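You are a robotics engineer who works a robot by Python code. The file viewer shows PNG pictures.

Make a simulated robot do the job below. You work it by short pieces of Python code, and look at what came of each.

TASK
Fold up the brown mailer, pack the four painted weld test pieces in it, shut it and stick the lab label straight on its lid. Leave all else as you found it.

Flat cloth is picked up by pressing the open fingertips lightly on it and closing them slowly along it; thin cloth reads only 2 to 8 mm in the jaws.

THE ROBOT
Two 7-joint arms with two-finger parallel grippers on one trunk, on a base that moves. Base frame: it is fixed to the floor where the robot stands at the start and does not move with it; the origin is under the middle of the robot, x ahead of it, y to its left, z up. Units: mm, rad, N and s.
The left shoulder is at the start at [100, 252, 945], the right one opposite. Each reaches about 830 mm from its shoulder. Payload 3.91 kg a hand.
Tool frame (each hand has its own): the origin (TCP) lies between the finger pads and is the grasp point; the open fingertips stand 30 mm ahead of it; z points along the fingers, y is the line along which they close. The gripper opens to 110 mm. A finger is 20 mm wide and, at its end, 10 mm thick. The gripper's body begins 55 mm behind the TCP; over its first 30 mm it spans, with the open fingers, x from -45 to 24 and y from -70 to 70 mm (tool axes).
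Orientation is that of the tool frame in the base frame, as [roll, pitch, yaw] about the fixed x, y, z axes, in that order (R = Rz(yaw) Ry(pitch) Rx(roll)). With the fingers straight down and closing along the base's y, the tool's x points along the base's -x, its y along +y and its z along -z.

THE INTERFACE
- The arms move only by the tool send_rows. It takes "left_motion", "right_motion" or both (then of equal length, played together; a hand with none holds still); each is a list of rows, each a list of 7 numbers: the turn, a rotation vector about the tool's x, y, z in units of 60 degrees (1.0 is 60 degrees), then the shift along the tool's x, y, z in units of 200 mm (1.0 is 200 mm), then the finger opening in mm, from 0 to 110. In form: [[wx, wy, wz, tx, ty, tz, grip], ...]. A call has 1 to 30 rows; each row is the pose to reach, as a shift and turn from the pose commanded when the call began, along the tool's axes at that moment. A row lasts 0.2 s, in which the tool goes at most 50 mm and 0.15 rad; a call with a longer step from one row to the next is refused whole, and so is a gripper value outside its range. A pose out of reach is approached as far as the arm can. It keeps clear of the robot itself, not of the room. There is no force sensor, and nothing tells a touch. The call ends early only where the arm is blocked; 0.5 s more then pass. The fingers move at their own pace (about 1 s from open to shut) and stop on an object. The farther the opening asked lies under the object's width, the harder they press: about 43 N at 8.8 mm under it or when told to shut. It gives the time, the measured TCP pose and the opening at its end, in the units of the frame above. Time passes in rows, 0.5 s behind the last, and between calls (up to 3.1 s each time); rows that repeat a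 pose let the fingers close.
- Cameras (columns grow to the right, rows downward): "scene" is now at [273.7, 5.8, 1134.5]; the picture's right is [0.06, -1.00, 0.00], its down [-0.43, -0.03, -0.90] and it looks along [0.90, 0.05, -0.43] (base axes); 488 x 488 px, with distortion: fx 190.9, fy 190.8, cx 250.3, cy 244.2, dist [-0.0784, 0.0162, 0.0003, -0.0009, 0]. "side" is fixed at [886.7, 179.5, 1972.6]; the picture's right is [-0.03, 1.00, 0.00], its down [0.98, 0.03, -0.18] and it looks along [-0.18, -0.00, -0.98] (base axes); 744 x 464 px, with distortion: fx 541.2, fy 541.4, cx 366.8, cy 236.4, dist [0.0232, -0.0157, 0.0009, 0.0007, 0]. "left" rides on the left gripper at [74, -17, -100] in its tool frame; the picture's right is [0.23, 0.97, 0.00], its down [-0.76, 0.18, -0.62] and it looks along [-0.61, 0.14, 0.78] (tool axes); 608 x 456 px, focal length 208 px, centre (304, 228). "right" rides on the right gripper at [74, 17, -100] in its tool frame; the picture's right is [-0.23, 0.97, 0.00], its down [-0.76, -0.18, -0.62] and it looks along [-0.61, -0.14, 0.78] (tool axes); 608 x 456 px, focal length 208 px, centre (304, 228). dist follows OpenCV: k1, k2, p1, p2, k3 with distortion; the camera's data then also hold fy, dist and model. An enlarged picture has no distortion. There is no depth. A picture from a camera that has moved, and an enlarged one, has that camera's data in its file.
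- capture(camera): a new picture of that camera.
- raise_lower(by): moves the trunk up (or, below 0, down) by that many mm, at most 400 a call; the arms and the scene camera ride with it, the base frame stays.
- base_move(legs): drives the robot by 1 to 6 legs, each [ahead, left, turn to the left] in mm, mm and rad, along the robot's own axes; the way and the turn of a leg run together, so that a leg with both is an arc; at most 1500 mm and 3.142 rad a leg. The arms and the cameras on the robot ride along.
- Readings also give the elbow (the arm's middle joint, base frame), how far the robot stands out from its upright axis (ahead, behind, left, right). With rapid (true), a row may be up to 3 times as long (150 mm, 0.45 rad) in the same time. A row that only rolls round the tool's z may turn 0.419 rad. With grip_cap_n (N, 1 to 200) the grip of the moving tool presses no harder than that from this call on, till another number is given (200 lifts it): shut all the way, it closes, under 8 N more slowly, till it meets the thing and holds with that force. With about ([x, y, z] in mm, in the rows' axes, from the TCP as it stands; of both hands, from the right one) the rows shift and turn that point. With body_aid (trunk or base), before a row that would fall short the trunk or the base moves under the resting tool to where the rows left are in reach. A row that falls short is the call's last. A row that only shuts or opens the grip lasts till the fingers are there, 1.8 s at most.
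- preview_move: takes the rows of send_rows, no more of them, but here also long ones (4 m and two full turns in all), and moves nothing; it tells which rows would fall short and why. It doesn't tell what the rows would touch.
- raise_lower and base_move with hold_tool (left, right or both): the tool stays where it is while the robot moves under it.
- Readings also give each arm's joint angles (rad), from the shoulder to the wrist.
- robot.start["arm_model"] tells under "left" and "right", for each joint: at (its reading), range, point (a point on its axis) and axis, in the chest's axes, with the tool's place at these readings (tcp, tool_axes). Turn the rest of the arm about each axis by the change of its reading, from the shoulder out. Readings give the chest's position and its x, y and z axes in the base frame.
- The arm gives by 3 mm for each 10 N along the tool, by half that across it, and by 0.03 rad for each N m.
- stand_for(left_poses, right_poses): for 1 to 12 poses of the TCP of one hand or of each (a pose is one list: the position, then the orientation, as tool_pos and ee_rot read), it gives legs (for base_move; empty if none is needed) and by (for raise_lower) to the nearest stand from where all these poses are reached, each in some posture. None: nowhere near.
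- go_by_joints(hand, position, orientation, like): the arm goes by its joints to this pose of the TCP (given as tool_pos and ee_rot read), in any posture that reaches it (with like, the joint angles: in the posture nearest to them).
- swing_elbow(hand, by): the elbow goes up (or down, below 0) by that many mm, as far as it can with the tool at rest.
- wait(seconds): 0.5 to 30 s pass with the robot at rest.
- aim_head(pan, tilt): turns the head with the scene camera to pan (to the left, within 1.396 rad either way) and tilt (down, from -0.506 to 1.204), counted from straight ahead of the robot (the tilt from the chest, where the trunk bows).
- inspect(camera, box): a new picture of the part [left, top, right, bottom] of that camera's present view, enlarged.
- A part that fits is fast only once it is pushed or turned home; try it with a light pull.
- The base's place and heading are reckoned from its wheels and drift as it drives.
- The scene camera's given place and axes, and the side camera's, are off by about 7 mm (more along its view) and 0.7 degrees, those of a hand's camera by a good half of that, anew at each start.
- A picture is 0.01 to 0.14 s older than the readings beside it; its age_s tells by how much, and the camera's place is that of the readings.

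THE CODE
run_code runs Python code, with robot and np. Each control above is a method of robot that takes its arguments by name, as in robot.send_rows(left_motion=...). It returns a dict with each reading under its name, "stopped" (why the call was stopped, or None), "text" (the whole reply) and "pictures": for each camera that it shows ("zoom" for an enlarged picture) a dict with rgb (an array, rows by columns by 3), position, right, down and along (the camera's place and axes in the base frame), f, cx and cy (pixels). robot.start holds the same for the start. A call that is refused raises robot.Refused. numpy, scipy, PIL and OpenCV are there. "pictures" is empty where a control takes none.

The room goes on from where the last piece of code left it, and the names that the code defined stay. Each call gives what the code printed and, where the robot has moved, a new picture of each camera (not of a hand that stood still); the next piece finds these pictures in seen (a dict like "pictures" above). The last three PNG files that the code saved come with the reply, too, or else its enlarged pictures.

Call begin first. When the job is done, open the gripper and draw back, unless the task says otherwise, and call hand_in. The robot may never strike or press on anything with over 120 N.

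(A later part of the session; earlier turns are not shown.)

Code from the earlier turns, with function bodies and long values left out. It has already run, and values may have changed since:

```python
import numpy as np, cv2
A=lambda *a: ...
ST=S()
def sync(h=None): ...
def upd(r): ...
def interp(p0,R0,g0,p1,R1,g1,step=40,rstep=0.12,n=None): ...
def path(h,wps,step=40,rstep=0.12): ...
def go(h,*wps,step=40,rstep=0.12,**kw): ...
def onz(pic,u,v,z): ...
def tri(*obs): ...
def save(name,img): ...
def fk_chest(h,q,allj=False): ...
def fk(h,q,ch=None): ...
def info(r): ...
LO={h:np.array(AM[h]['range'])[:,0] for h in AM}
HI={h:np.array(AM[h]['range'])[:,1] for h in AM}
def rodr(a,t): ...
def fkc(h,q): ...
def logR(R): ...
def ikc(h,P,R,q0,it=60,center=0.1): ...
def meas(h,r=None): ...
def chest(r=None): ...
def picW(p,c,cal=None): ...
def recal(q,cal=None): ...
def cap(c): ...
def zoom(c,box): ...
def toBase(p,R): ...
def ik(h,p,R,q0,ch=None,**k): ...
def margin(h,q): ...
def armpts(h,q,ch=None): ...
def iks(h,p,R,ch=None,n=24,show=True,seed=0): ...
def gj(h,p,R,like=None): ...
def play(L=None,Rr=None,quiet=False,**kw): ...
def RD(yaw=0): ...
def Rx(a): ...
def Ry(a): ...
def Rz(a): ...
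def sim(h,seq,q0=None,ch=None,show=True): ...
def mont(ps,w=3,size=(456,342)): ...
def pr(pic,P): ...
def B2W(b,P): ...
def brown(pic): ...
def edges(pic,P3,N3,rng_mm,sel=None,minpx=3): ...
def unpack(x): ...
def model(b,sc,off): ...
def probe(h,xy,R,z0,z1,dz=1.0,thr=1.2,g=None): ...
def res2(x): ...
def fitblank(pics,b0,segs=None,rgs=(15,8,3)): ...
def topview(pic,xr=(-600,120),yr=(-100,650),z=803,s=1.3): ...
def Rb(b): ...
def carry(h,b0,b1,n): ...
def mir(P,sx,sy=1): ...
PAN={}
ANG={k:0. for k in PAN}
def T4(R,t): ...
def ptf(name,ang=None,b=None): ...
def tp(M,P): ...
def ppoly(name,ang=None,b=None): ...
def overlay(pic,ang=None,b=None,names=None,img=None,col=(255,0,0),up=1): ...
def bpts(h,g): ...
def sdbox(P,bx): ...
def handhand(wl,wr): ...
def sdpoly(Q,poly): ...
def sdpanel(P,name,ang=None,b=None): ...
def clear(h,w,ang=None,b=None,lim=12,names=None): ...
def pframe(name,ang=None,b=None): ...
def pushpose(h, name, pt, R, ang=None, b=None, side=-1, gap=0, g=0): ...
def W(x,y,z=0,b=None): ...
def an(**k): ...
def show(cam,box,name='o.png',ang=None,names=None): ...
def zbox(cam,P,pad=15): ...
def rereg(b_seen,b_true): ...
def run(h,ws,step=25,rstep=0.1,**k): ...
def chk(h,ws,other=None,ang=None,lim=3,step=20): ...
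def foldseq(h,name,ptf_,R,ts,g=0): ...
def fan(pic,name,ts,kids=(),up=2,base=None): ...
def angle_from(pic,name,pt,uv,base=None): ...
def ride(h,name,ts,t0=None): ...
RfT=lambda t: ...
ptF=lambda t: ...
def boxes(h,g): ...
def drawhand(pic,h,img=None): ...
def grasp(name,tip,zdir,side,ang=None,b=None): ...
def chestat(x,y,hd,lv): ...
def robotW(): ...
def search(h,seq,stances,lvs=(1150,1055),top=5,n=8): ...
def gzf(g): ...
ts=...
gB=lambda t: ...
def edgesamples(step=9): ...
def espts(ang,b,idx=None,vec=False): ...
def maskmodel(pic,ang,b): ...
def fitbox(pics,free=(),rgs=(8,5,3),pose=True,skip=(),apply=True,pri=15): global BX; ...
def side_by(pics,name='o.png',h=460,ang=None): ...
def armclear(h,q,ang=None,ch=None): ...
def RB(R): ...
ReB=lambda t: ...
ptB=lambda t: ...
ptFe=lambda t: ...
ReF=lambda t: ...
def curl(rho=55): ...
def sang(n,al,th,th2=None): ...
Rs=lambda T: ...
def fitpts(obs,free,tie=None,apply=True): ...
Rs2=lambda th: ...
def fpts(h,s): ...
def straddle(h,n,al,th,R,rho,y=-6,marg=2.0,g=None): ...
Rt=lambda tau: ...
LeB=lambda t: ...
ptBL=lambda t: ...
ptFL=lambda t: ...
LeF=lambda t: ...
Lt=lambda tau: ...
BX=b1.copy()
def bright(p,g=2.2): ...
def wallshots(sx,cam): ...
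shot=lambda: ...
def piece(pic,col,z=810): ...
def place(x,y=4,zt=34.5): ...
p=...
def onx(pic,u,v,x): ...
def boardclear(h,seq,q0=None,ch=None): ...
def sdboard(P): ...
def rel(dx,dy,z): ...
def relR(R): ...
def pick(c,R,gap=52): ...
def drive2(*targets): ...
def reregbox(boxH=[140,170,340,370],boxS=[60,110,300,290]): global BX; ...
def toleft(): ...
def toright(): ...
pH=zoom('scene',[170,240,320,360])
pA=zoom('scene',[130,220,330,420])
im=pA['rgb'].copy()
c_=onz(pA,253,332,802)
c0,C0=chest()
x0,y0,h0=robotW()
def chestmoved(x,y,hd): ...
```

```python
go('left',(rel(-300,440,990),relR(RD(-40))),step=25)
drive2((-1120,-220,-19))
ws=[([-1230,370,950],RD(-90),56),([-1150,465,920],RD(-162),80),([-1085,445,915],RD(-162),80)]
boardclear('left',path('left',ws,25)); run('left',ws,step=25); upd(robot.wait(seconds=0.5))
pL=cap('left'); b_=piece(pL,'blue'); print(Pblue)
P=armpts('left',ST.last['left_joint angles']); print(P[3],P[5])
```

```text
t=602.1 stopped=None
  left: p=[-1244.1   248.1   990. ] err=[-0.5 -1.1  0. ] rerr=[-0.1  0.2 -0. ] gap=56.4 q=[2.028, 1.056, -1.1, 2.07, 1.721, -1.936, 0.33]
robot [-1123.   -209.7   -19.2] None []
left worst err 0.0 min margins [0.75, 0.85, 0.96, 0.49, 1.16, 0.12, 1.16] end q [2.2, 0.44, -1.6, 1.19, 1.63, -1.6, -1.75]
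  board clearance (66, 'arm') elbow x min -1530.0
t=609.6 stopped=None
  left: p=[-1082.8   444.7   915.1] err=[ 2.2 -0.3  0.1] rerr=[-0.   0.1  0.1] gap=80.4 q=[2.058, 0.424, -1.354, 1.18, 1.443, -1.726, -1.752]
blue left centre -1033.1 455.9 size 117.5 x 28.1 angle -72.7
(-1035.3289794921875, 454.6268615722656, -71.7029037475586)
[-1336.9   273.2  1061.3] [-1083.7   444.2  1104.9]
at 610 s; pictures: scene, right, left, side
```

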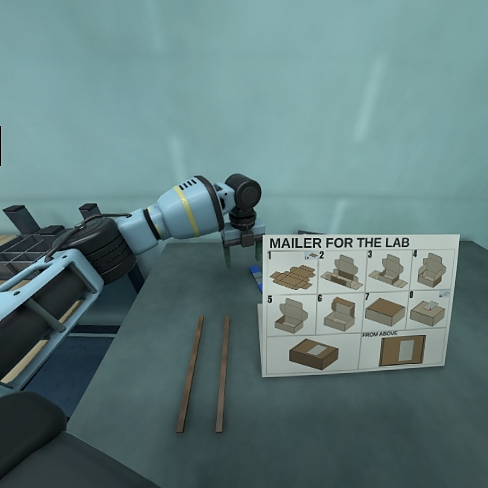

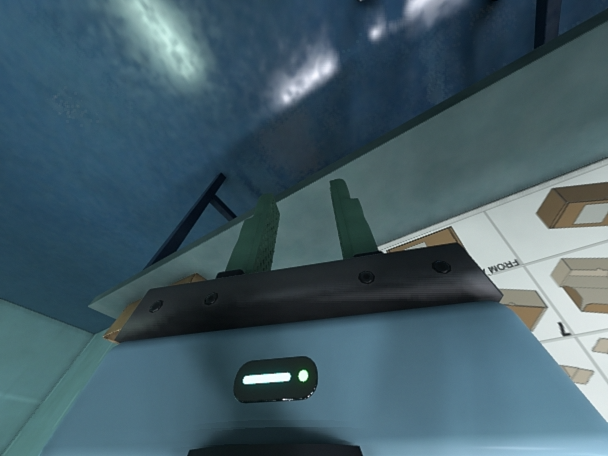

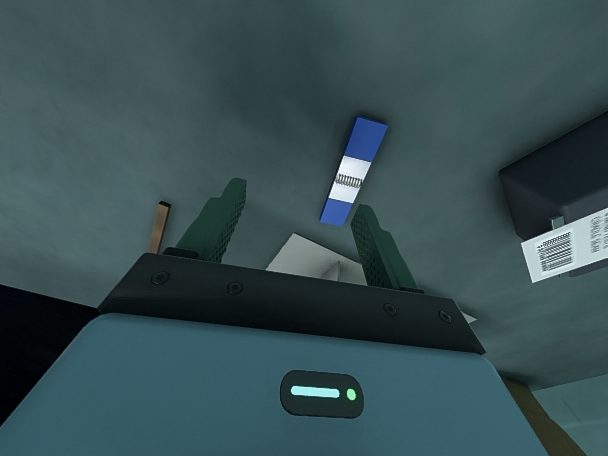

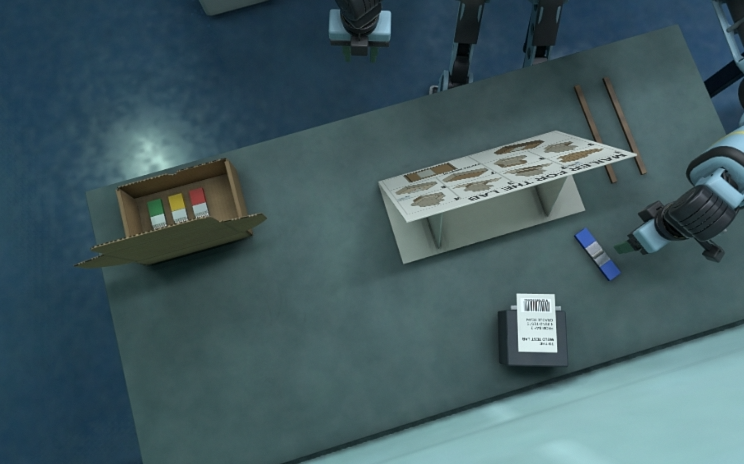

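```python
rereg(A(b_[0],b_[1],b_[2]),A(*Pblue))
pD1=zoom('left',[470,160,608,300]); pD2=zoom('side',[485,280,585,380])
Rb_=RD(Pblue[2]+90-180)
boardclear('left',path('left',[([Pblue[0],Pblue[1],880],Rb_,52),([Pblue[0],Pblue[1],832],Rb_,52)],20))
g=pick(Pblue,Rb_,52)
ws=[([-1130,465,915],),([-1230,400,940],RD(-110)),(rel(-300,440,970),relR(RD(-40)))]; boardclear('left',path('left',ws,25)); run('left',ws,step=22)
```

```text
left worst err 0.0 min margins [0.89, 0.64, 1.04, 0.88, 1.38, 0.32, 1.17] end q [2.01, 0.24, -1.53, 0.91, 1.48, -1.52, -1.83]
  board clearance (36, 'arm') elbow x min -1323.0
t=612.4 stopped=None
  left: p=[-1034.6   453.8   832.8] err=[ 0.7 -0.8  0.3] rerr=[-0.1 -0.   0.2] gap=52.6 q=[1.988, 0.246, -1.438, 0.929, 1.407, -1.571, -1.829]
t=614.2 stopped=None
  left: p=[-1034.5   453.8   832.9] err=[ 0.8 -0.9  0.4] rerr=[-0.1 -0.   0.2] gap=29.7 q=[1.988, 0.244, -1.438, 0.929, 1.407, -1.571, -1.827]
t=615.7 stopped=None
  left: p=[-1035.5   456.1   901. ] err=[-0.1  1.4  1. ] rerr=[-0.1 -0.   0.2] gap=29.7 q=[2.08, 0.243, -1.386, 0.929, 1.431, -1.684, -1.827]
left worst err 0.0 min margins [0.62, 0.72, 1.0, 0.46, 1.1, 0.28, 1.15] end q [2.34, 1.1, -1.54, 2.06, 1.76, -1.72, 0.27]
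  board clearance (53, 'arm') elbow x min -1544.0
t=621.2 stopped=None
  left: p=[-1260.    300.2   970.5] err=[1.5 0.7 0.5] rerr=[-0.3 -0.2  0.1] gap=29.7 q=[2.073, 1.079, -1.232, 2.054, 1.696, -1.841, 0.293]
at 621 s; pictures: scene, left, side, 560_zoom.png, 561_zoom.png
```

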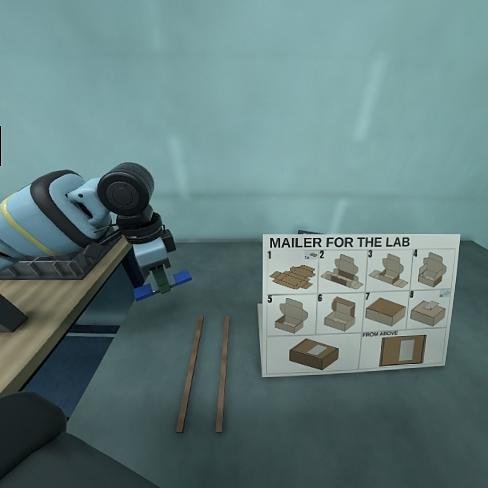

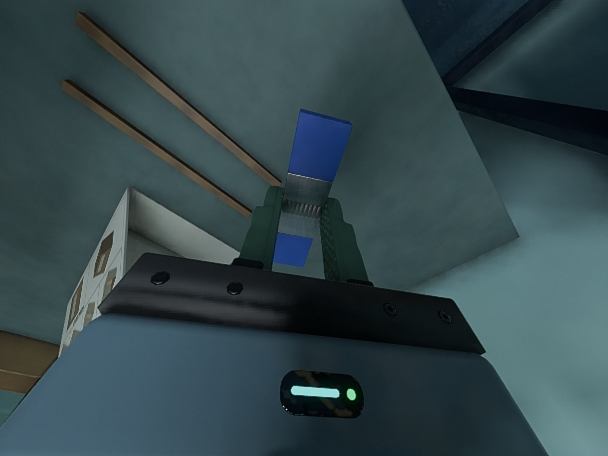

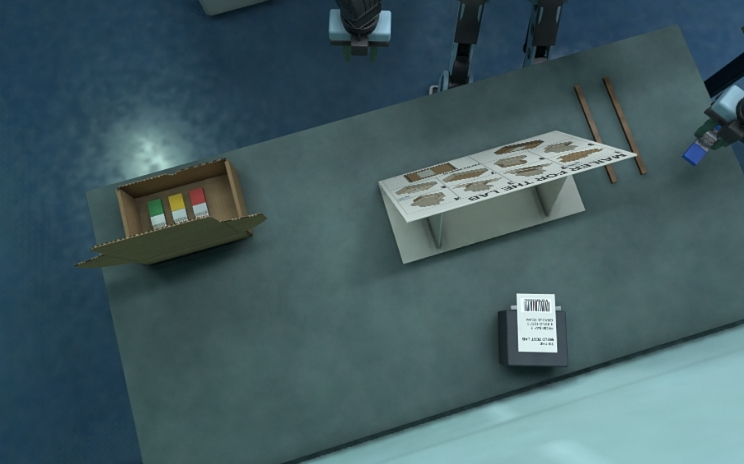

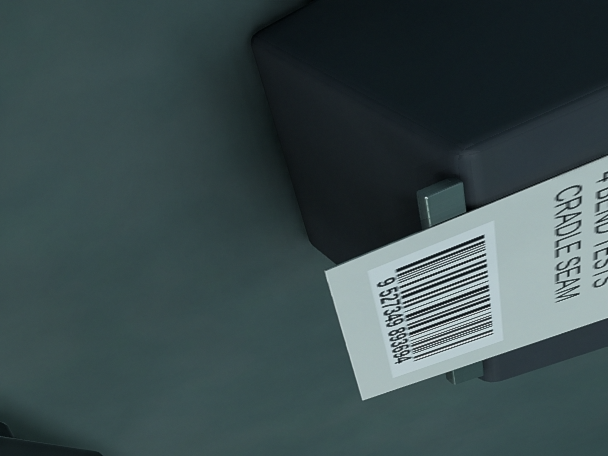

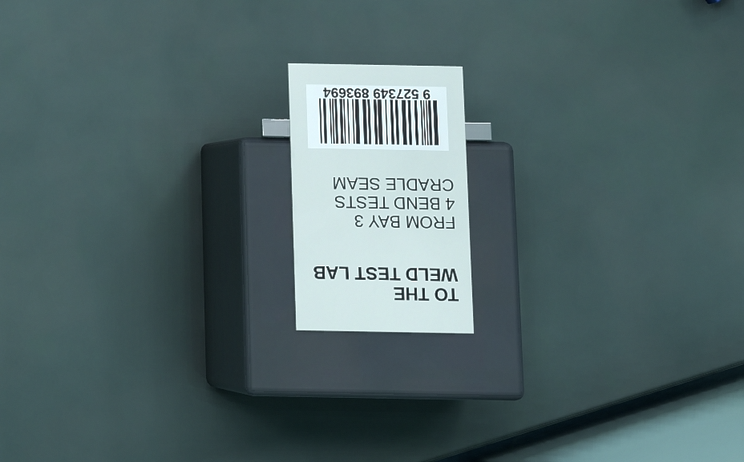

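```python
l1=tri((pD1,325,270),(pD2,463,67)); l2=tri((pD1,362,400),(pD2,288,63)); print(l1,l2)
zl=(l1[0][2]+l2[0][2])/2
LC=[onz(pD2,*uv,zl) for uv in [(463,67),(288,63),(296,330),(473,333)]]; print(LC,[np.linalg.norm(LC[i]-LC[(i+1)%4]).round(1) for i in range(4)])
print('bar',tri((pD1,418,188),(pD2,491,123)),'top corner',tri((pD1,470,155),(pD2,512,146)))
drive2((-1110,-330,-19))
go('left',(rel(-330,335,965),relR(RD(0))),step=25)
drive2((-1000,-390,-8)); upd(robot.raise_lower(by=45)); sync(); drive2((-155,-385,0)); upd(robot.aim_head(pan=0.1,tilt=0.68))
pS,pH=reregbox()
ws=[(W(-120,-30,180),RB(RD(0))),(W(-70,2,150),RB(RD(0)))]; chk('left',ws,lim=20); run('left',ws,step=25)
pL=cap('left'); save('o.png',overlay(pL,names=['F','B','iL','iR','bot'],img=bright(pL,1.8)))
```

```text
(array([-893.5,  509.6,  875.9]), [0.0, 0.0]) (array([-820.8,  486.9,  876.1]), [0.2, 0.2])
[array([-893.5,  509.6,  876. ]), array([-820.8,  486.7,  876. ]), array([-787.1,  595.5,  876. ]), array([-859.4,  617.8,  876. ])] [np.float64(76.2), np.float64(113.9), np.float64(75.7), np.float64(113.4)]
bar (array([-898.3,  536.4,  872.4]), [0.3, 0.3]) top corner (array([-902.8,  547.7,  874.8]), [0.1, 0.1])
robot [-1107.9  -334.3   -19. ] None []
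t=624.8 stopped=None
  left: p=[-1310.1    89.9   965. ] err=[1.2 0.2 0. ] rerr=[ 0.1 -0.2  0. ] gap=29.7 q=[2.051, 1.395, -1.168, 2.419, 1.813, -1.794, 1.051]
robot [-995.  -394.2   -8.1] None []
robot [-148.  -380.2    0.4] None []
box [-209.8  128.4   -0.1] {} n [188] med 0.64
box [-197.7  128.2    0.6] {} n [193] med 0.54
left worst err 0.0 min margins [0.81, 0.92, 0.95, 0.15, 1.12, 0.07, 1.78] end q [2.15, 0.52, -1.61, 1.72, 1.64, -1.56, 1.2]
  near: {} hands: (410.5, 'cam', 'body')
t=641.1 stopped=None
  left: p=[-279.4  130.   948.3] err=[ 0.4 -0.5 -1.7] rerr=[0.  0.1 0.1] gap=29.7 q=[1.962, 0.51, -1.381, 1.721, 1.503, -1.724, 1.206]
at 641 s; pictures: scene, right, left, side, o.png
```

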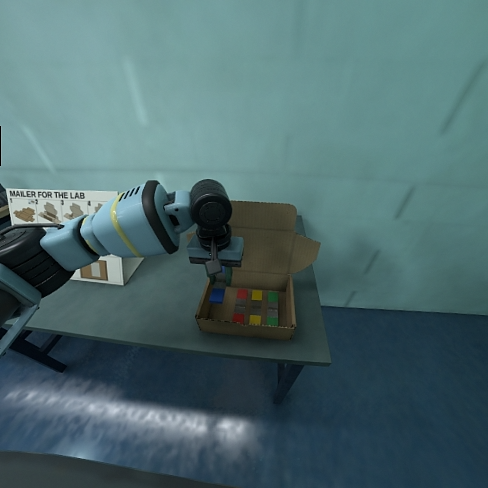

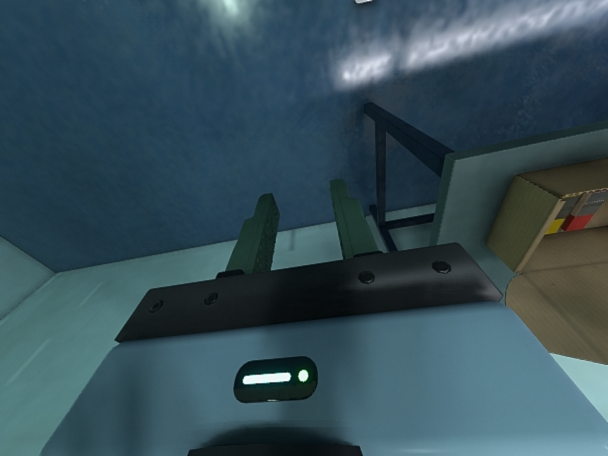

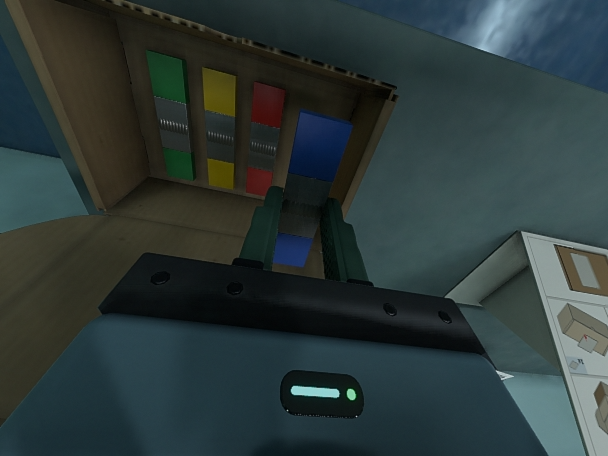

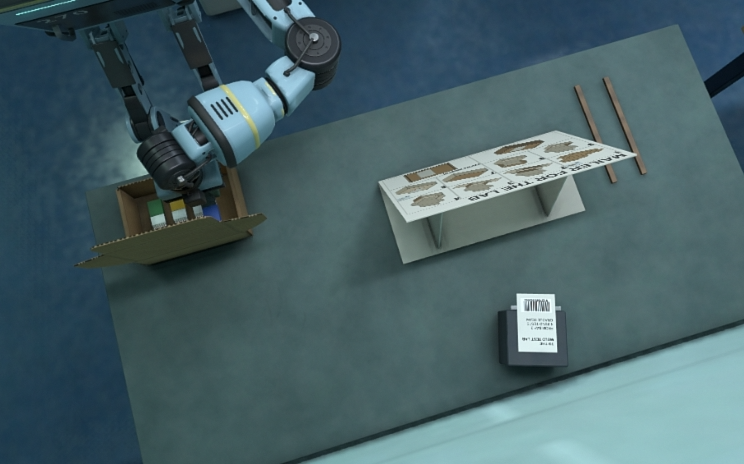

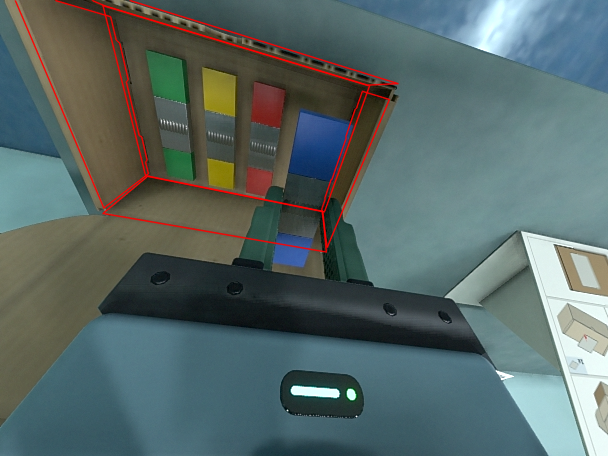

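```python
place(-70,3,36.3)
go('left',(W(-170,-80,210),),(rel(-330,335,1010),relR(RD(0)),30),step=30)
pH=zoom('scene',[160,180,340,360]); pS=zoom('side',[60,110,300,290])
fitbox([pH,pS],['F','B','lid','oR','oL','dL','dR','tuck'],rgs=(5,3)); save('o.png',np.hstack([pH['rgb'],overlay(pH)])); print(robotW(),chest()[0])
```

```text
t=642.8 stopped=None
  left: p=[-279.   130.7  853.8] err=[ 0.8 -0.8 -1.2] rerr=[-0.  -0.   0.1] gap=29.7 q=[1.833, 0.515, -1.471, 1.698, 1.365, -1.58, 1.18]
t=644.5 stopped=None
  left: p=[-279.9  130.5  835.4] err=[-0.1 -1.  -0.9] rerr=[-0.  -0.   0.1] gap=29.7 q=[1.803, 0.51, -1.484, 1.682, 1.335, -1.553, 1.173]
t=645.7 stopped=None
  left: p=[-279.8  130.7  835.6] err=[ 0.  -0.8 -0.7] rerr=[-0.  -0.   0.1] gap=37.5 q=[1.803, 0.51, -1.484, 1.682, 1.335, -1.553, 1.171]
t=647.8 stopped=None
  left: p=[-281.   131.7  950.6] err=[-1.2  0.2  0.6] rerr=[-0.  -0.   0.1] gap=37.5 q=[1.97, 0.51, -1.37, 1.716, 1.506, -1.735, 1.199]
t=650.9 stopped=None
  left: p=[-493.6  -45.7 1006.8] err=[ 0.7 -2.4 -3.2] rerr=[ 0.   0.1 -0.1] gap=30.2 q=[1.991, 1.377, -1.173, 2.403, 1.803, -1.801, 1.049]
box [-210.2  128.3   -0.3] {'F': (86.6, 0.2), 'B': (86.5, 0.4), 'lid': (0.7, 0.5), 'oR': (89.9, 0.2), 'oL': (90.1, 0.2), 'dL': (0.6, 0.6), 'dR': (0.0, 0.7), 'tuck': (-1.0, 0.7)} n [185, 189] med 0.40
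(np.float64(-166.6798826782017), np.float64(-380.61954398721707), np.float64(-0.29027100505410885)) [-165.6 -330.4 1127.4]
at 651 s; pictures: scene, left, side, o.png
```

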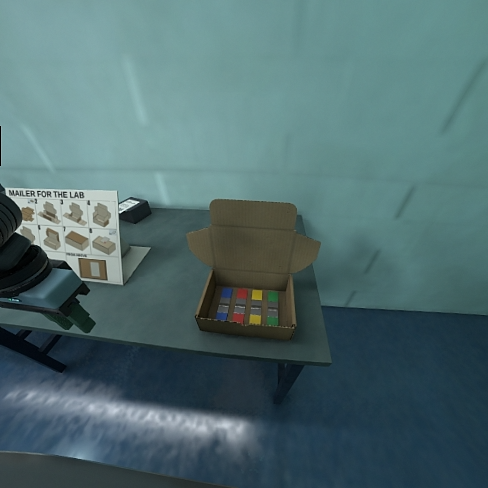

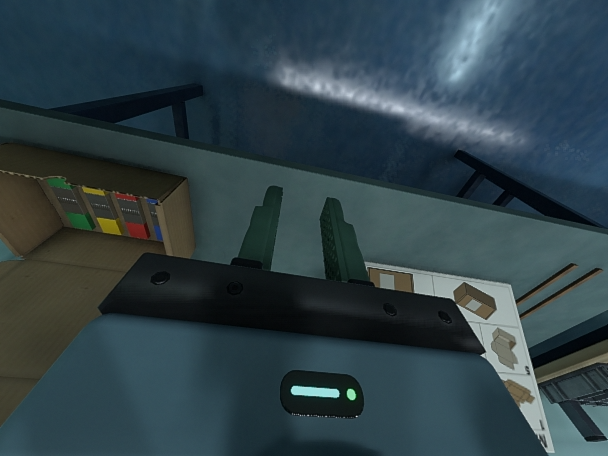

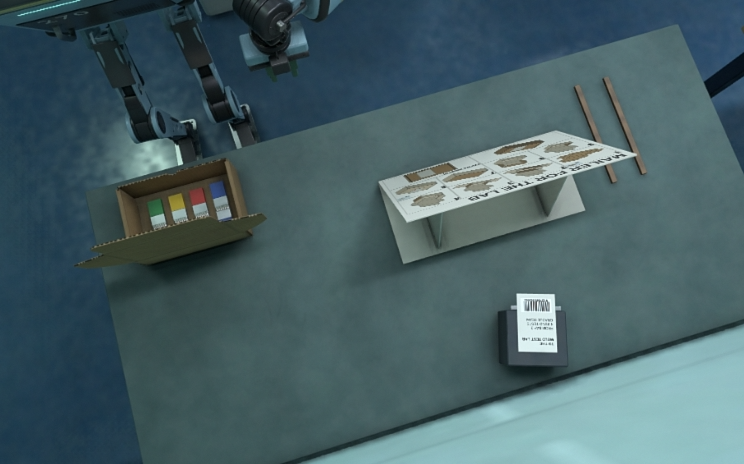

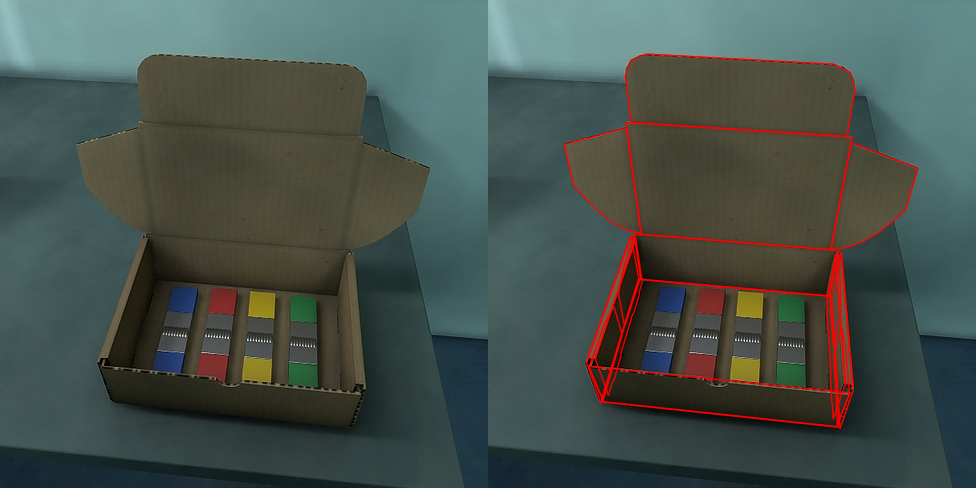

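```python
import inspect as _insp
print(BX, {k:round(v,1) for k,v in ANG.items()})
print(robotW())
for h in ('left','right'):
    print(h, ST.cmd[h][0].round(1), ST.grip[h])
z1=zoom('scene',[160,180,340,360]); z2=zoom('side',[60,110,300,290])
```

```text
[-210.2  128.3   -0.3  803. ] {'bot': 0.0, 'F': np.float64(86.6), 'B': np.float64(86.5), 'lid': np.float64(0.7), 'tuck': np.float64(-1.0), 'eFR': 90, 'eBR': 90, 'oR': np.float64(89.9), 'bR': 90, 'iR': 90, 'dR': np.float64(0.0), 'eFL': 90, 'eBL': 90, 'oL': np.float64(90.1), 'bL': 90, 'iL': 90, 'dL': np.float64(0.6)}
(np.float64(-166.6798826782017), np.float64(-380.61954398721707), np.float64(-0.29027100505410885))
left [-494.3  -43.3 1010. ] 30
right [ 226.4  -89.7 1019.5] 40
at 651 s; pictures: 586_zoom.png, 587_zoom.png
```

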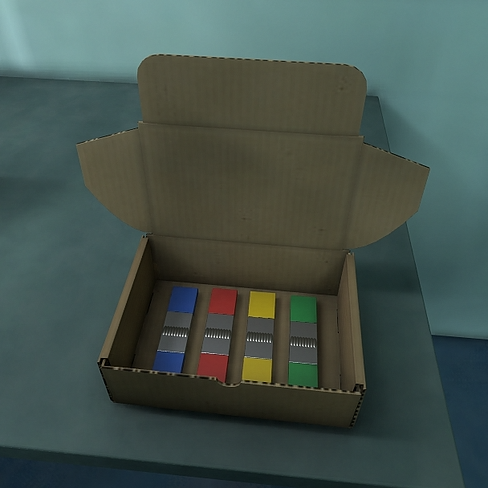

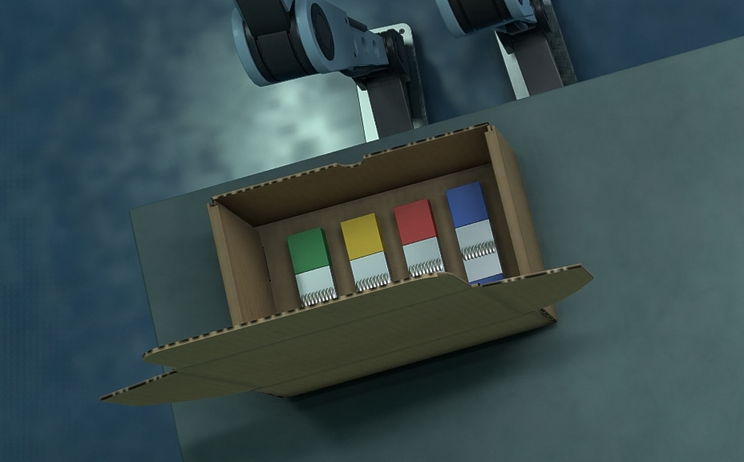

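```python
print(boxes('left',0)); print(boxes('right',40))
import os,glob
print(sorted(glob.glob('*.png'))[-20:], os.getcwd())
```

```text
['m.png', 'o.png', 'o2.png', 'rect.png', 'side0.png'] /workdir/runs/start0
at 651 s; pictures: none, as the robot has not moved
```

```python
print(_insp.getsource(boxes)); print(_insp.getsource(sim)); print(LO['left'],HI['left'],LO['right'],HI['right'])
p=cap('scene'); save(p['rgb'],'o.png') if 'save' in globals() and len(_insp.signature(save).parameters)>1 else None
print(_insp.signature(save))
```

```text
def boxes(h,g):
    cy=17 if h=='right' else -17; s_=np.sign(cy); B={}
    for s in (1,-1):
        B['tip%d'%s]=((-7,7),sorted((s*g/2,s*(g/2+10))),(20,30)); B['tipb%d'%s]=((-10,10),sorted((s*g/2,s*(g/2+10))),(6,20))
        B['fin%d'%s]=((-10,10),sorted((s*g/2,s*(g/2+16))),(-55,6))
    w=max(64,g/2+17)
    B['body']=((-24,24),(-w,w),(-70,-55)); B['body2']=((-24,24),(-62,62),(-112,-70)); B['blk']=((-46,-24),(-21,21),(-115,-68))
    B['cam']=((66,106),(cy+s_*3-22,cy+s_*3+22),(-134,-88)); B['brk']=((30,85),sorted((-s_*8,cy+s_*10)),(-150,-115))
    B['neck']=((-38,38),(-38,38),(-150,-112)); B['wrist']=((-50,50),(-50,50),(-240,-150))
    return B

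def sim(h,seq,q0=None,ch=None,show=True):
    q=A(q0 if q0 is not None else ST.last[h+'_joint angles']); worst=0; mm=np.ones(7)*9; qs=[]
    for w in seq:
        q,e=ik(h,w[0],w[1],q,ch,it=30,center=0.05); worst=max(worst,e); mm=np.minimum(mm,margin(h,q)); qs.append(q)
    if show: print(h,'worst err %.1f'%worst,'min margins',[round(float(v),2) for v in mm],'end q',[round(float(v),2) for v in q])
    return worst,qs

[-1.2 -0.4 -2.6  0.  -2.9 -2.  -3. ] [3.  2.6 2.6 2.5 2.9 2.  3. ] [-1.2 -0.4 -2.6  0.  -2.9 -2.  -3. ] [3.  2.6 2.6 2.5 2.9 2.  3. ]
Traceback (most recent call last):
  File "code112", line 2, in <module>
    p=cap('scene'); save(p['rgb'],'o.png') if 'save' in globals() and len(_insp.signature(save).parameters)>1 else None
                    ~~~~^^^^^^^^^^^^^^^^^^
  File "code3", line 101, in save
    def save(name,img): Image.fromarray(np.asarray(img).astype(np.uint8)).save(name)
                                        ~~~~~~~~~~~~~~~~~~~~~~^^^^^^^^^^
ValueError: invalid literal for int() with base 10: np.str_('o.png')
at 651 s; pictures: none, as the robot has not moved
```

View /workdir/runs/start0/rect.png

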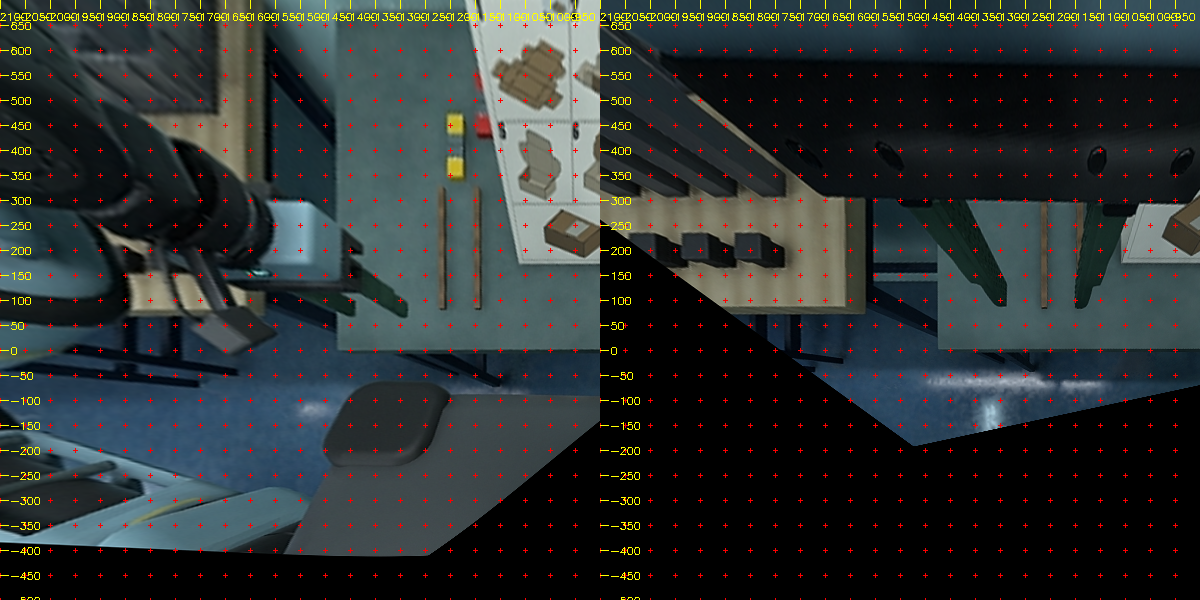

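```python
p=cap('scene'); print(pr(p,A([[-1047,164,805],[-625,164,805],[-1047,318,1078],[-625,318,1078]])))
save('o.png',cv2.resize(p['rgb'],None,fx=2,fy=2))
```

```text
[[ 18.  273.9]
 [122.5 285.7]
 [  1.3 183.3]
 [115.8 186.1]]
at 651 s; pictures: o.png
```

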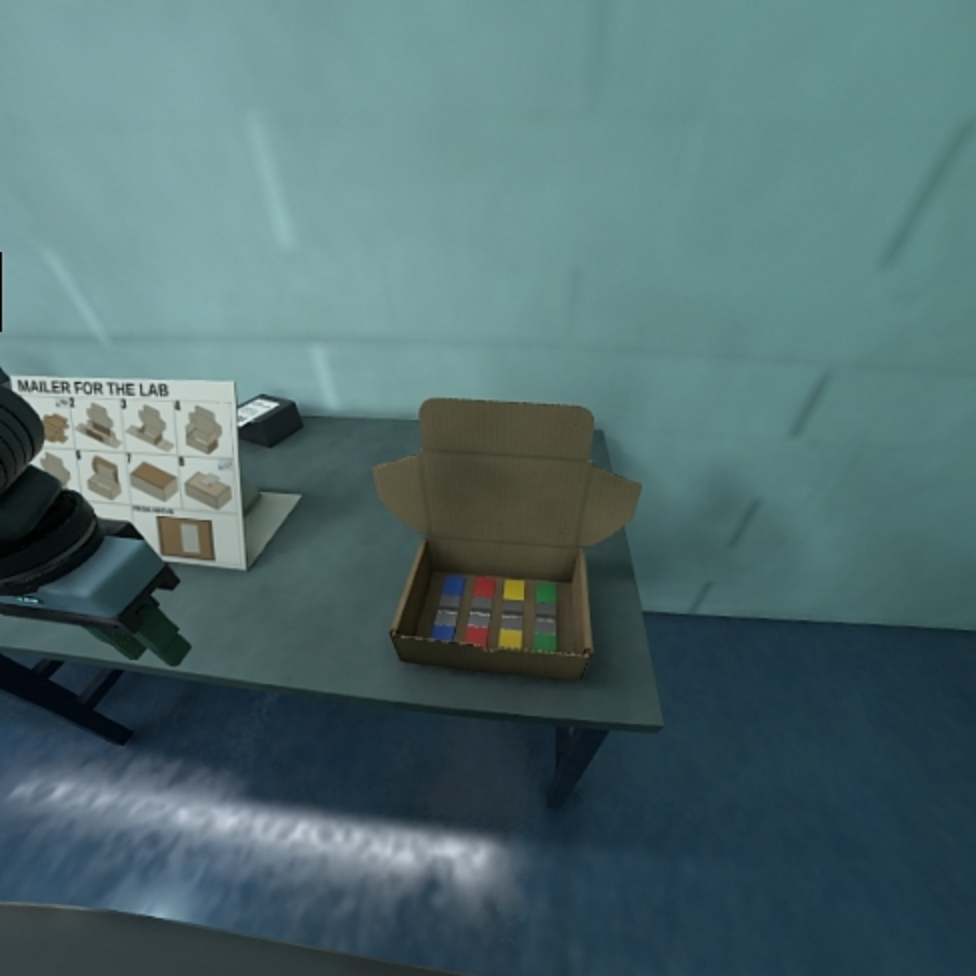

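```python
z=zoom('scene',[35,215,125,290])
```

```text
at 651 s; pictures: 590_zoom.png
```

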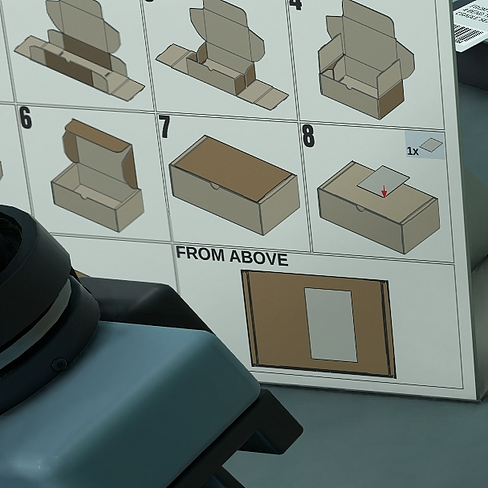

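```python
pH=zoom('scene',[160,180,340,360]); pS=zoom('side',[60,110,300,290])
fitbox([pH,pS],('lid','tuck','dL','dR','B','F'))
save('o.png',side_by(overlay(pH),overlay(pS)) if True else None)
def tuckride(h,tip,lean,side,ts,g=4,lid=None):
    out=[]
    for t in ts:
        a=an(tuck=t) if lid is None else an(tuck=t,lid=lid(t))
        p,R=grasp('tuck',tip,(-np.sin(np.radians(lean)),-np.cos(np.radians(lean))),side,a); out.append((p,R,g))
    return out
ts=np.arange(0,116,8)
for lean in (15,30,45):
  for side in (1,-1):
    ws=tuckride('right',(45,332,0),lean,side,ts)
    print('lean',lean,'side',side,'x0',ws[0][1][:,0].round(2))
    for q in iks('right',ws[0][0],ws[0][1],n=10,show=False)[:3]:
        print('  ',np.round(q,2),end=' '); sim('right',ws,q)
    print('   ',[clear('right',w,an(tuck=t),lim=8,names=[n for n in PAN if n!='tuck']) for w,t in list(zip(ws,ts))[-2:]])
print(ST.last['right_joint angles'])
```

```text
box [-210.3  128.4   -0.3] {'lid': (0.6, 0.5), 'tuck': (-1.0, 0.7), 'dL': (0.6, 0.6), 'dR': (-0.0, 0.6), 'B': (86.6, 0.4), 'F': (86.5, 0.2)} n [185, 188] med 0.40
Traceback (most recent call last):
  File "code115", line 3, in <module>
    save('o.png',side_by(overlay(pH),overlay(pS)) if True else None)
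                 ~~~~~~~^^^^^^^^^^^^^^^^^^^^^^^^^
  File "code54", line 61, in side_by
    im=overlay(p,ang); ims.append(cv2.resize(im,(int(im.shape[1]*h/im.shape[0]),h)))
  File "code26", line 30, in overlay
    im=(pic['rgb'] if img is None else img).copy()
        ~~~^^^^^^^
IndexError: only integers, slices (`:`), ellipsis (`...`), numpy.newaxis (`None`) and integer or boolean arrays are valid indices
at 651 s; pictures: 591_zoom.png, 592_zoom.png
```

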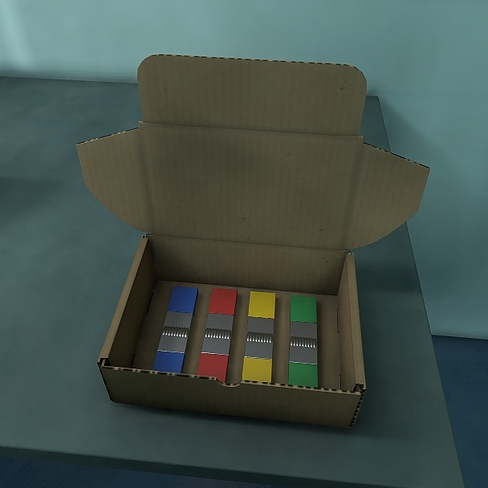

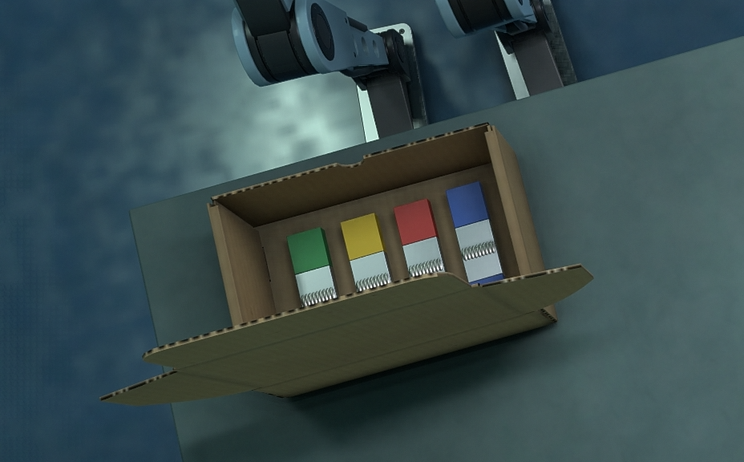

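```python
def tuckride(h,tip,lean,side,ts,g=4,lid=None):
    out=[]
    for t in ts:
        a=an(tuck=t) if lid is None else an(tuck=t,lid=lid(t))
        p,R=grasp('tuck',tip,(-np.sin(np.radians(lean)),-np.cos(np.radians(lean))),side,a); out.append((p,R,g))
    return out
ts=np.arange(0,116,8)
for lean in (15,30,45):
  for side in (1,-1):
    ws=tuckride('right',(45,332,0),lean,side,ts)
    print('lean',lean,'side',side,'x0',ws[0][1][:,0].round(2))
    for q in iks('right',ws[0][0],ws[0][1],n=10,show=False)[:3]:
        print('  ',np.round(q,2),end=' '); sim('right',ws,q)
    print('   ',[clear('right',w,an(tuck=t),lim=8,names=[n for n in PAN if n!='tuck']) for w,t in list(zip(ws,ts))[-2:]])
print(ST.last['right_joint angles'])
```

```text
lean 15 side 1 x0 [ 1.  -0.  -0.3]
   [ 2.2  0.1 -1.3  1.  -1.4  1.7  2.5] right worst err 501.9 min margins [0.69, 0.51, 0.57, 0.16, 0.0, 0.31, 0.0] end q [1.97, 0.5, -2.0, 2.35, -2.86, 1.57, 3.0]
   [ 2.2  0.1 -1.2  0.9  1.7 -1.8 -0.7] right worst err 0.0 min margins [0.74, 0.5, 0.76, 0.36, 1.17, 0.27, 2.35] end q [1.77, 0.4, -1.8, 1.99, -0.76, -1.46, 0.15]
    [[], []]
lean 15 side -1 x0 [-1.   0.   0.3]
   [ 2.2  0.1 -1.2  1.  -1.5  1.8 -0.7] right worst err 99.1 min margins [0.2, 0.03, 0.0, 0.36, 0.0, 0.16, 1.69] end q [2.61, -0.37, -2.57, 2.01, -2.86, 1.85, 1.31]
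    [[], []]
lean 30 side 1 x0 [ 0.9 -0.  -0.5]
   [ 2.1  0.2 -1.1  1.1 -1.4  1.6  2.5] right worst err 114.0 min margins [0.87, 0.09, 1.28, 0.32, 0.0, 0.44, 0.16] end q [0.64, -0.13, -0.38, 2.03, -2.69, 0.39, 0.96]
   [ 2.   0.2 -1.   1.1  1.7 -1.6 -0.6] right worst err 0.0 min margins [0.92, 0.62, 1.17, 0.33, 1.17, 0.39, 2.37] end q [1.42, 0.56, -1.37, 2.03, -0.86, -0.84, -0.03]
   [ 1.8 -0.  -0.5  1.1  1.2 -1.9 -0.7] right worst err 0.0 min margins [1.11, 0.45, 1.36, 0.33, 1.56, 0.12, 2.35] end q [1.24, 0.51, -1.16, 2.03, -0.84, -0.71, -0.2]
    [[], []]
lean 30 side -1 x0 [-0.9  0.   0.5]
   [ 2.   0.2 -1.   1.1 -1.5  1.7 -0.6] right worst err 140.8 min margins [0.93, 0.13, 1.19, 0.31, 0.0, 0.38, 0.9] end q [0.65, -0.1, -0.4, 2.03, -2.74, 0.38, -2.1]
    [[], []]
lean 45 side 1 x0 [ 0.7 -0.  -0.7]
   [ 1.9  0.3 -0.9  1.2 -1.4  1.5  2.5] right worst err 0.0 min margins [1.05, 0.72, 1.48, 0.4, 0.05, 0.56, 0.47] end q [0.96, 0.38, -0.68, 1.99, -2.73, 0.25, 1.54]
   [ 1.9  0.3 -0.9  1.2  1.7 -1.5 -0.7] right worst err 0.0 min margins [1.07, 0.7, 1.5, 0.4, 1.13, 0.53, 2.25] end q [1.1, 0.52, -0.88, 1.99, -0.29, -0.24, -0.75]
   [ 1.7  0.  -0.4  1.2  1.3 -1.8 -0.7] right worst err 0.0 min margins [1.25, 0.5, 1.73, 0.4, 1.51, 0.24, 1.89] end q [1.04, 0.46, -0.79, 1.99, 0.01, -0.23, -1.11]
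    [[], []]
lean 45 side -1 x0 [-0.7  0.   0.7]
   [ 1.8  0.2 -0.8  1.2 -1.5  1.6 -0.6] right worst err 0.0 min margins [1.12, 0.67, 1.53, 0.4, 0.03, 0.47, 1.44] end q [0.96, 0.39, -0.68, 1.99, -2.75, 0.25, -1.57]
    [[], []]
[1.127, 1.813, -0.365, 2.426, -1.234, 1.602, -2.405]
at 651 s; pictures: none, as the robot has not moved
```

```python
ts=np.arange(0,106,7)
TW=tuckride('right',(45,332,0),30,1,ts)
p0,R0,_=TW[0]
pre=p0-R0[:,2]*90
free=A(150,80,1200)
qs=iks('right',free,R0,n=24)
q=min(qs,key=lambda q:np.abs(q-A(2,0.2,-1,1.1,1.7,-1.6,-0.6)).sum()); print(q)
sq=interp(free,R0,40,pre,R0,40,20,0.1,None)+interp(pre,R0,40,p0,R0,40,20,0.1,None)+TW
sim('right',sq,q)
print([clear('right',w,lim=6) for w in sq[:len(sq)-len(TW)] if clear('right',w,lim=6)])
print(pre,p0)
```

```text
right [-0.19, 2.12, 1.09, 1.56, -0.66, 1.63, 2.16] marg 0.37 elbow [ 357. -181. 1262.]
   right [-0.1, 2.15, 0.96, 1.56, 2.54, -1.6, -1.02] marg 0.32 elbow [ 352. -188. 1276.]
   right [0.12, 2.3, 0.56, 1.56, -0.4, 1.5, 1.93] marg 0.27 elbow [ 326. -208. 1325.]
   right [-0.5, 2.08, 1.54, 1.56, 2.34, -1.75, -0.85] marg 0.25 elbow [ 363. -158. 1219.]
   right [2.37, 1.04, -1.23, 1.56, -0.92, 1.86, 2.39] marg 0.14 elbow [ 360. -136. 1186.]
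   right [2.97, -0.34, 2.08, 1.56, -2.13, -1.96, -2.48] marg 0.00 elbow [   2. -102. 1361.]
[-0.1  2.2  1.   1.6  2.5 -1.6 -1. ]
right worst err 207.1 min margins [0.0, 0.0, 1.01, 0.33, 0.33, 0.43, 2.0] end q [-1.15, 2.57, 1.22, 2.1, -0.63, -1.17, 0.31]
[]
[-104.8  222.6 1160.5] [-149.8  219.  1082.6]
at 651 s; pictures: none, as the robot has not moved
```

```python
qg,e=ik('right',p0,R0,A(2,0.2,-1,1.1,1.7,-1.6,-0.6)); print(qg,e)
for free in (A(60,150,1180),A(100,180,1150),A(20,150,1250),A(80,220,1160)):
    back=interp(p0,R0,40,pre,R0,40,20,0.1,None)+interp(pre,R0,40,free,R0,40,20,0.1,None)
    e,qq=sim('right',back,qg)
    print(free,[armpts('right',qq[-1])[i].round() for i in (3,5)])
print(ST.cmd['right'][0])
```

```text
[ 2.1  0.2 -1.2  1.1  1.8 -1.6 -0.6] 4.1156822569992525e-05
right worst err 0.0 min margins [0.66, 0.65, 1.33, 0.96, 0.76, 0.25, 2.29] end q [2.31, 0.76, -1.23, 1.4, 2.1, -1.76, -0.72]
[  60.  150. 1180.] [array([ 299.,  -67., 1189.]), array([ 155.,  158., 1344.])]
right worst err 0.0 min margins [0.7, 0.65, 1.29, 0.96, 0.79, 0.24, 2.12] end q [2.27, 0.78, -1.28, 1.27, 2.07, -1.77, -0.89]
[ 100.  180. 1150.] [array([ 303.,  -67., 1178.]), array([ 195.,  188., 1314.])]
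right worst err 0.0 min margins [0.53, 0.65, 1.35, 0.96, 0.73, 0.17, 2.3] end q [2.43, 0.6, -1.22, 1.22, 2.13, -1.84, -0.65]
[  20.  150. 1250.] [array([ 254.,  -49., 1232.]), array([ 115.,  158., 1414.])]
right worst err 0.0 min margins [0.67, 0.65, 1.27, 0.96, 0.83, 0.21, 2.03] end q [2.3, 0.62, -1.29, 1.02, 2.03, -1.8, -0.97]
[  80.  220. 1160.] [array([ 259.,  -38., 1192.]), array([ 175.,  228., 1324.])]
[ 226.4  -89.7 1019.5]
at 651 s; pictures: none, as the robot has not moved
```

```python
free=A(200,90,1200)
back=interp(p0,R0,40,pre,R0,40,20,0.1,None)+interp(pre,R0,40,free,R0,40,20,0.1,None)
e,qq=sim('right',back,qg)
go('right',(A(240,-40,1120),None,30))
gj('right',free,R0,like=qq[-1])
go('right',(p0-R0[:,2]*70,R0,30),grip_cap_n=20)
pR=cap('right'); save('o.png',overlay(pR,up=2))
```

```text
right worst err 0.0 min margins [0.57, 0.65, 1.29, 0.96, 0.66, 0.07, 2.11] end q [2.4, 1.07, -1.27, 1.42, 2.2, -1.94, -0.89]
t=652.5 stopped=None
  right: p=[ 243.   -40.1 1120.9] err=[ 3.  -0.1  0.9] rerr=[-0.1 -0.1  0.1] gap=29.9 q=[0.609, 1.958, 0.309, 2.098, -1.023, 1.716, -2.543]
t=658.4 stopped=None
  right: p=[ 199.    89.8 1200.2] err=[0. 0. 0.] rerr=[0. 0. 0.] gap=29.9 q=[2.416, 1.077, -1.332, 1.433, 2.215, -1.911, -0.911]
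t=660.8 stopped=None
  right: p=[-114.5  223.2 1144.6] err=[0.4 1.4 1.4] rerr=[-0.1  0.1  0. ] gap=29.9 q=[2.314, 0.291, -1.422, 1.016, 2.073, -1.545, -0.744]
at 661 s; pictures: scene, right, side, o.png
```

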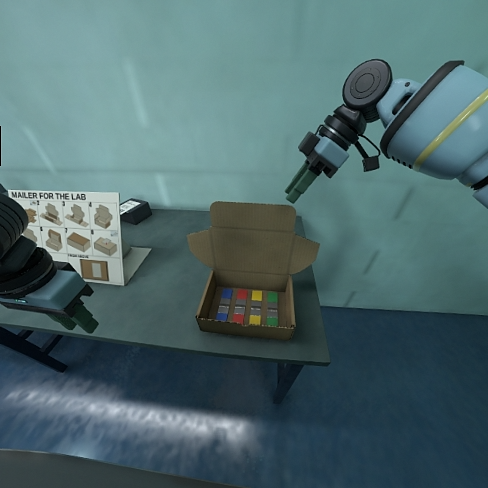

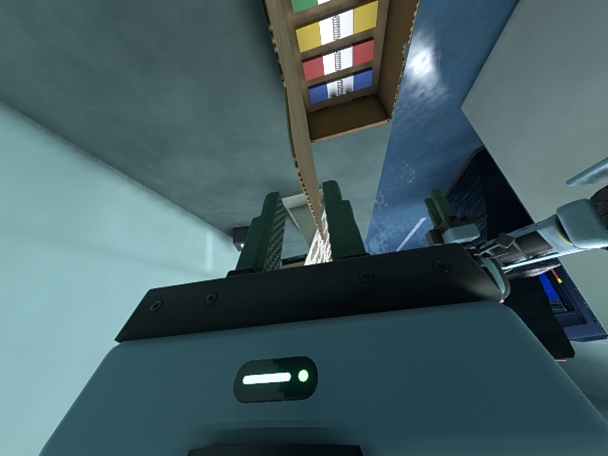

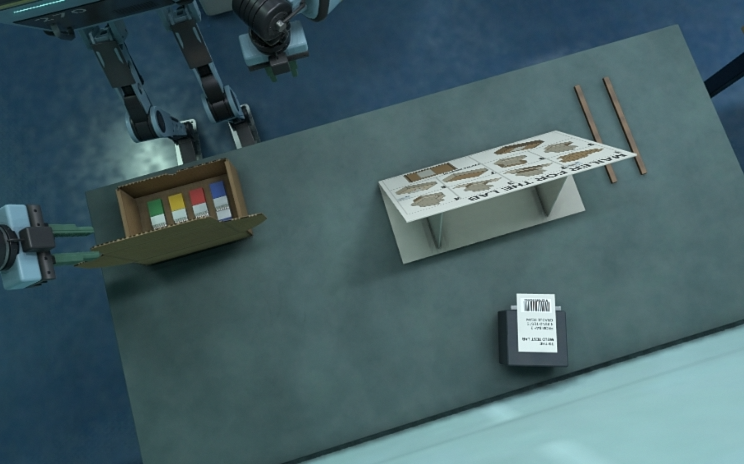

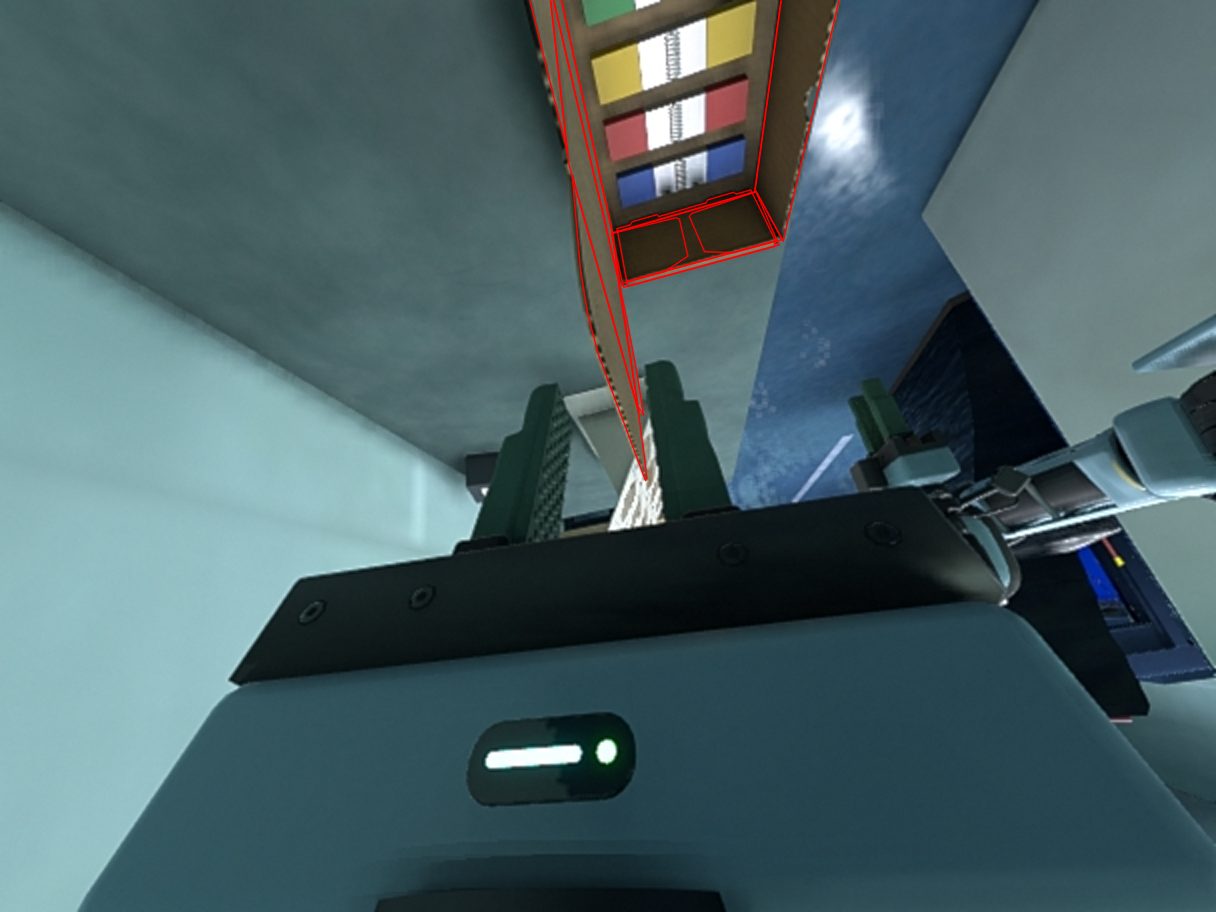

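```python
go('right',(p0,R0,30),step=25)
go('right',(p0,R0,4.5,1),(p0,R0,4.5,2))
ts=np.arange(0,57,7)
run('right',tuckride('right',(45,332,0),30,1,ts,g=4.5))
ANG['tuck']=54
pH=zoom('scene',[160,180,340,360]); pS=zoom('side',[60,110,300,290])
side_by([pH,pS])
```

```text
t=661.9 stopped=None
  right: p=[-150.2  220.1 1083. ] err=[-0.3  1.1  0.4] rerr=[-0.   0.1 -0. ] gap=29.9 q=[2.234, 0.272, -1.473, 1.114, 2.033, -1.401, -0.698]
t=663.8 stopped=None
  right: p=[-150.4  219.8 1082.9] err=[-0.6  0.8  0.3] rerr=[0.  0.1 0.1] gap=3.2 q=[2.232, 0.272, -1.473, 1.114, 2.033, -1.401, -0.698]
t=668.3 stopped=None
  right: p=[-147.8  172.1 1059.3] err=[ 2.2 -0.2 -1.3] rerr=[-0.5 -0.2  0.2] gap=4.9 q=[2.238, 0.578, -1.662, 2.04, 0.803, -0.913, -0.038]
at 668 s; pictures: scene, right, side, o.png
```

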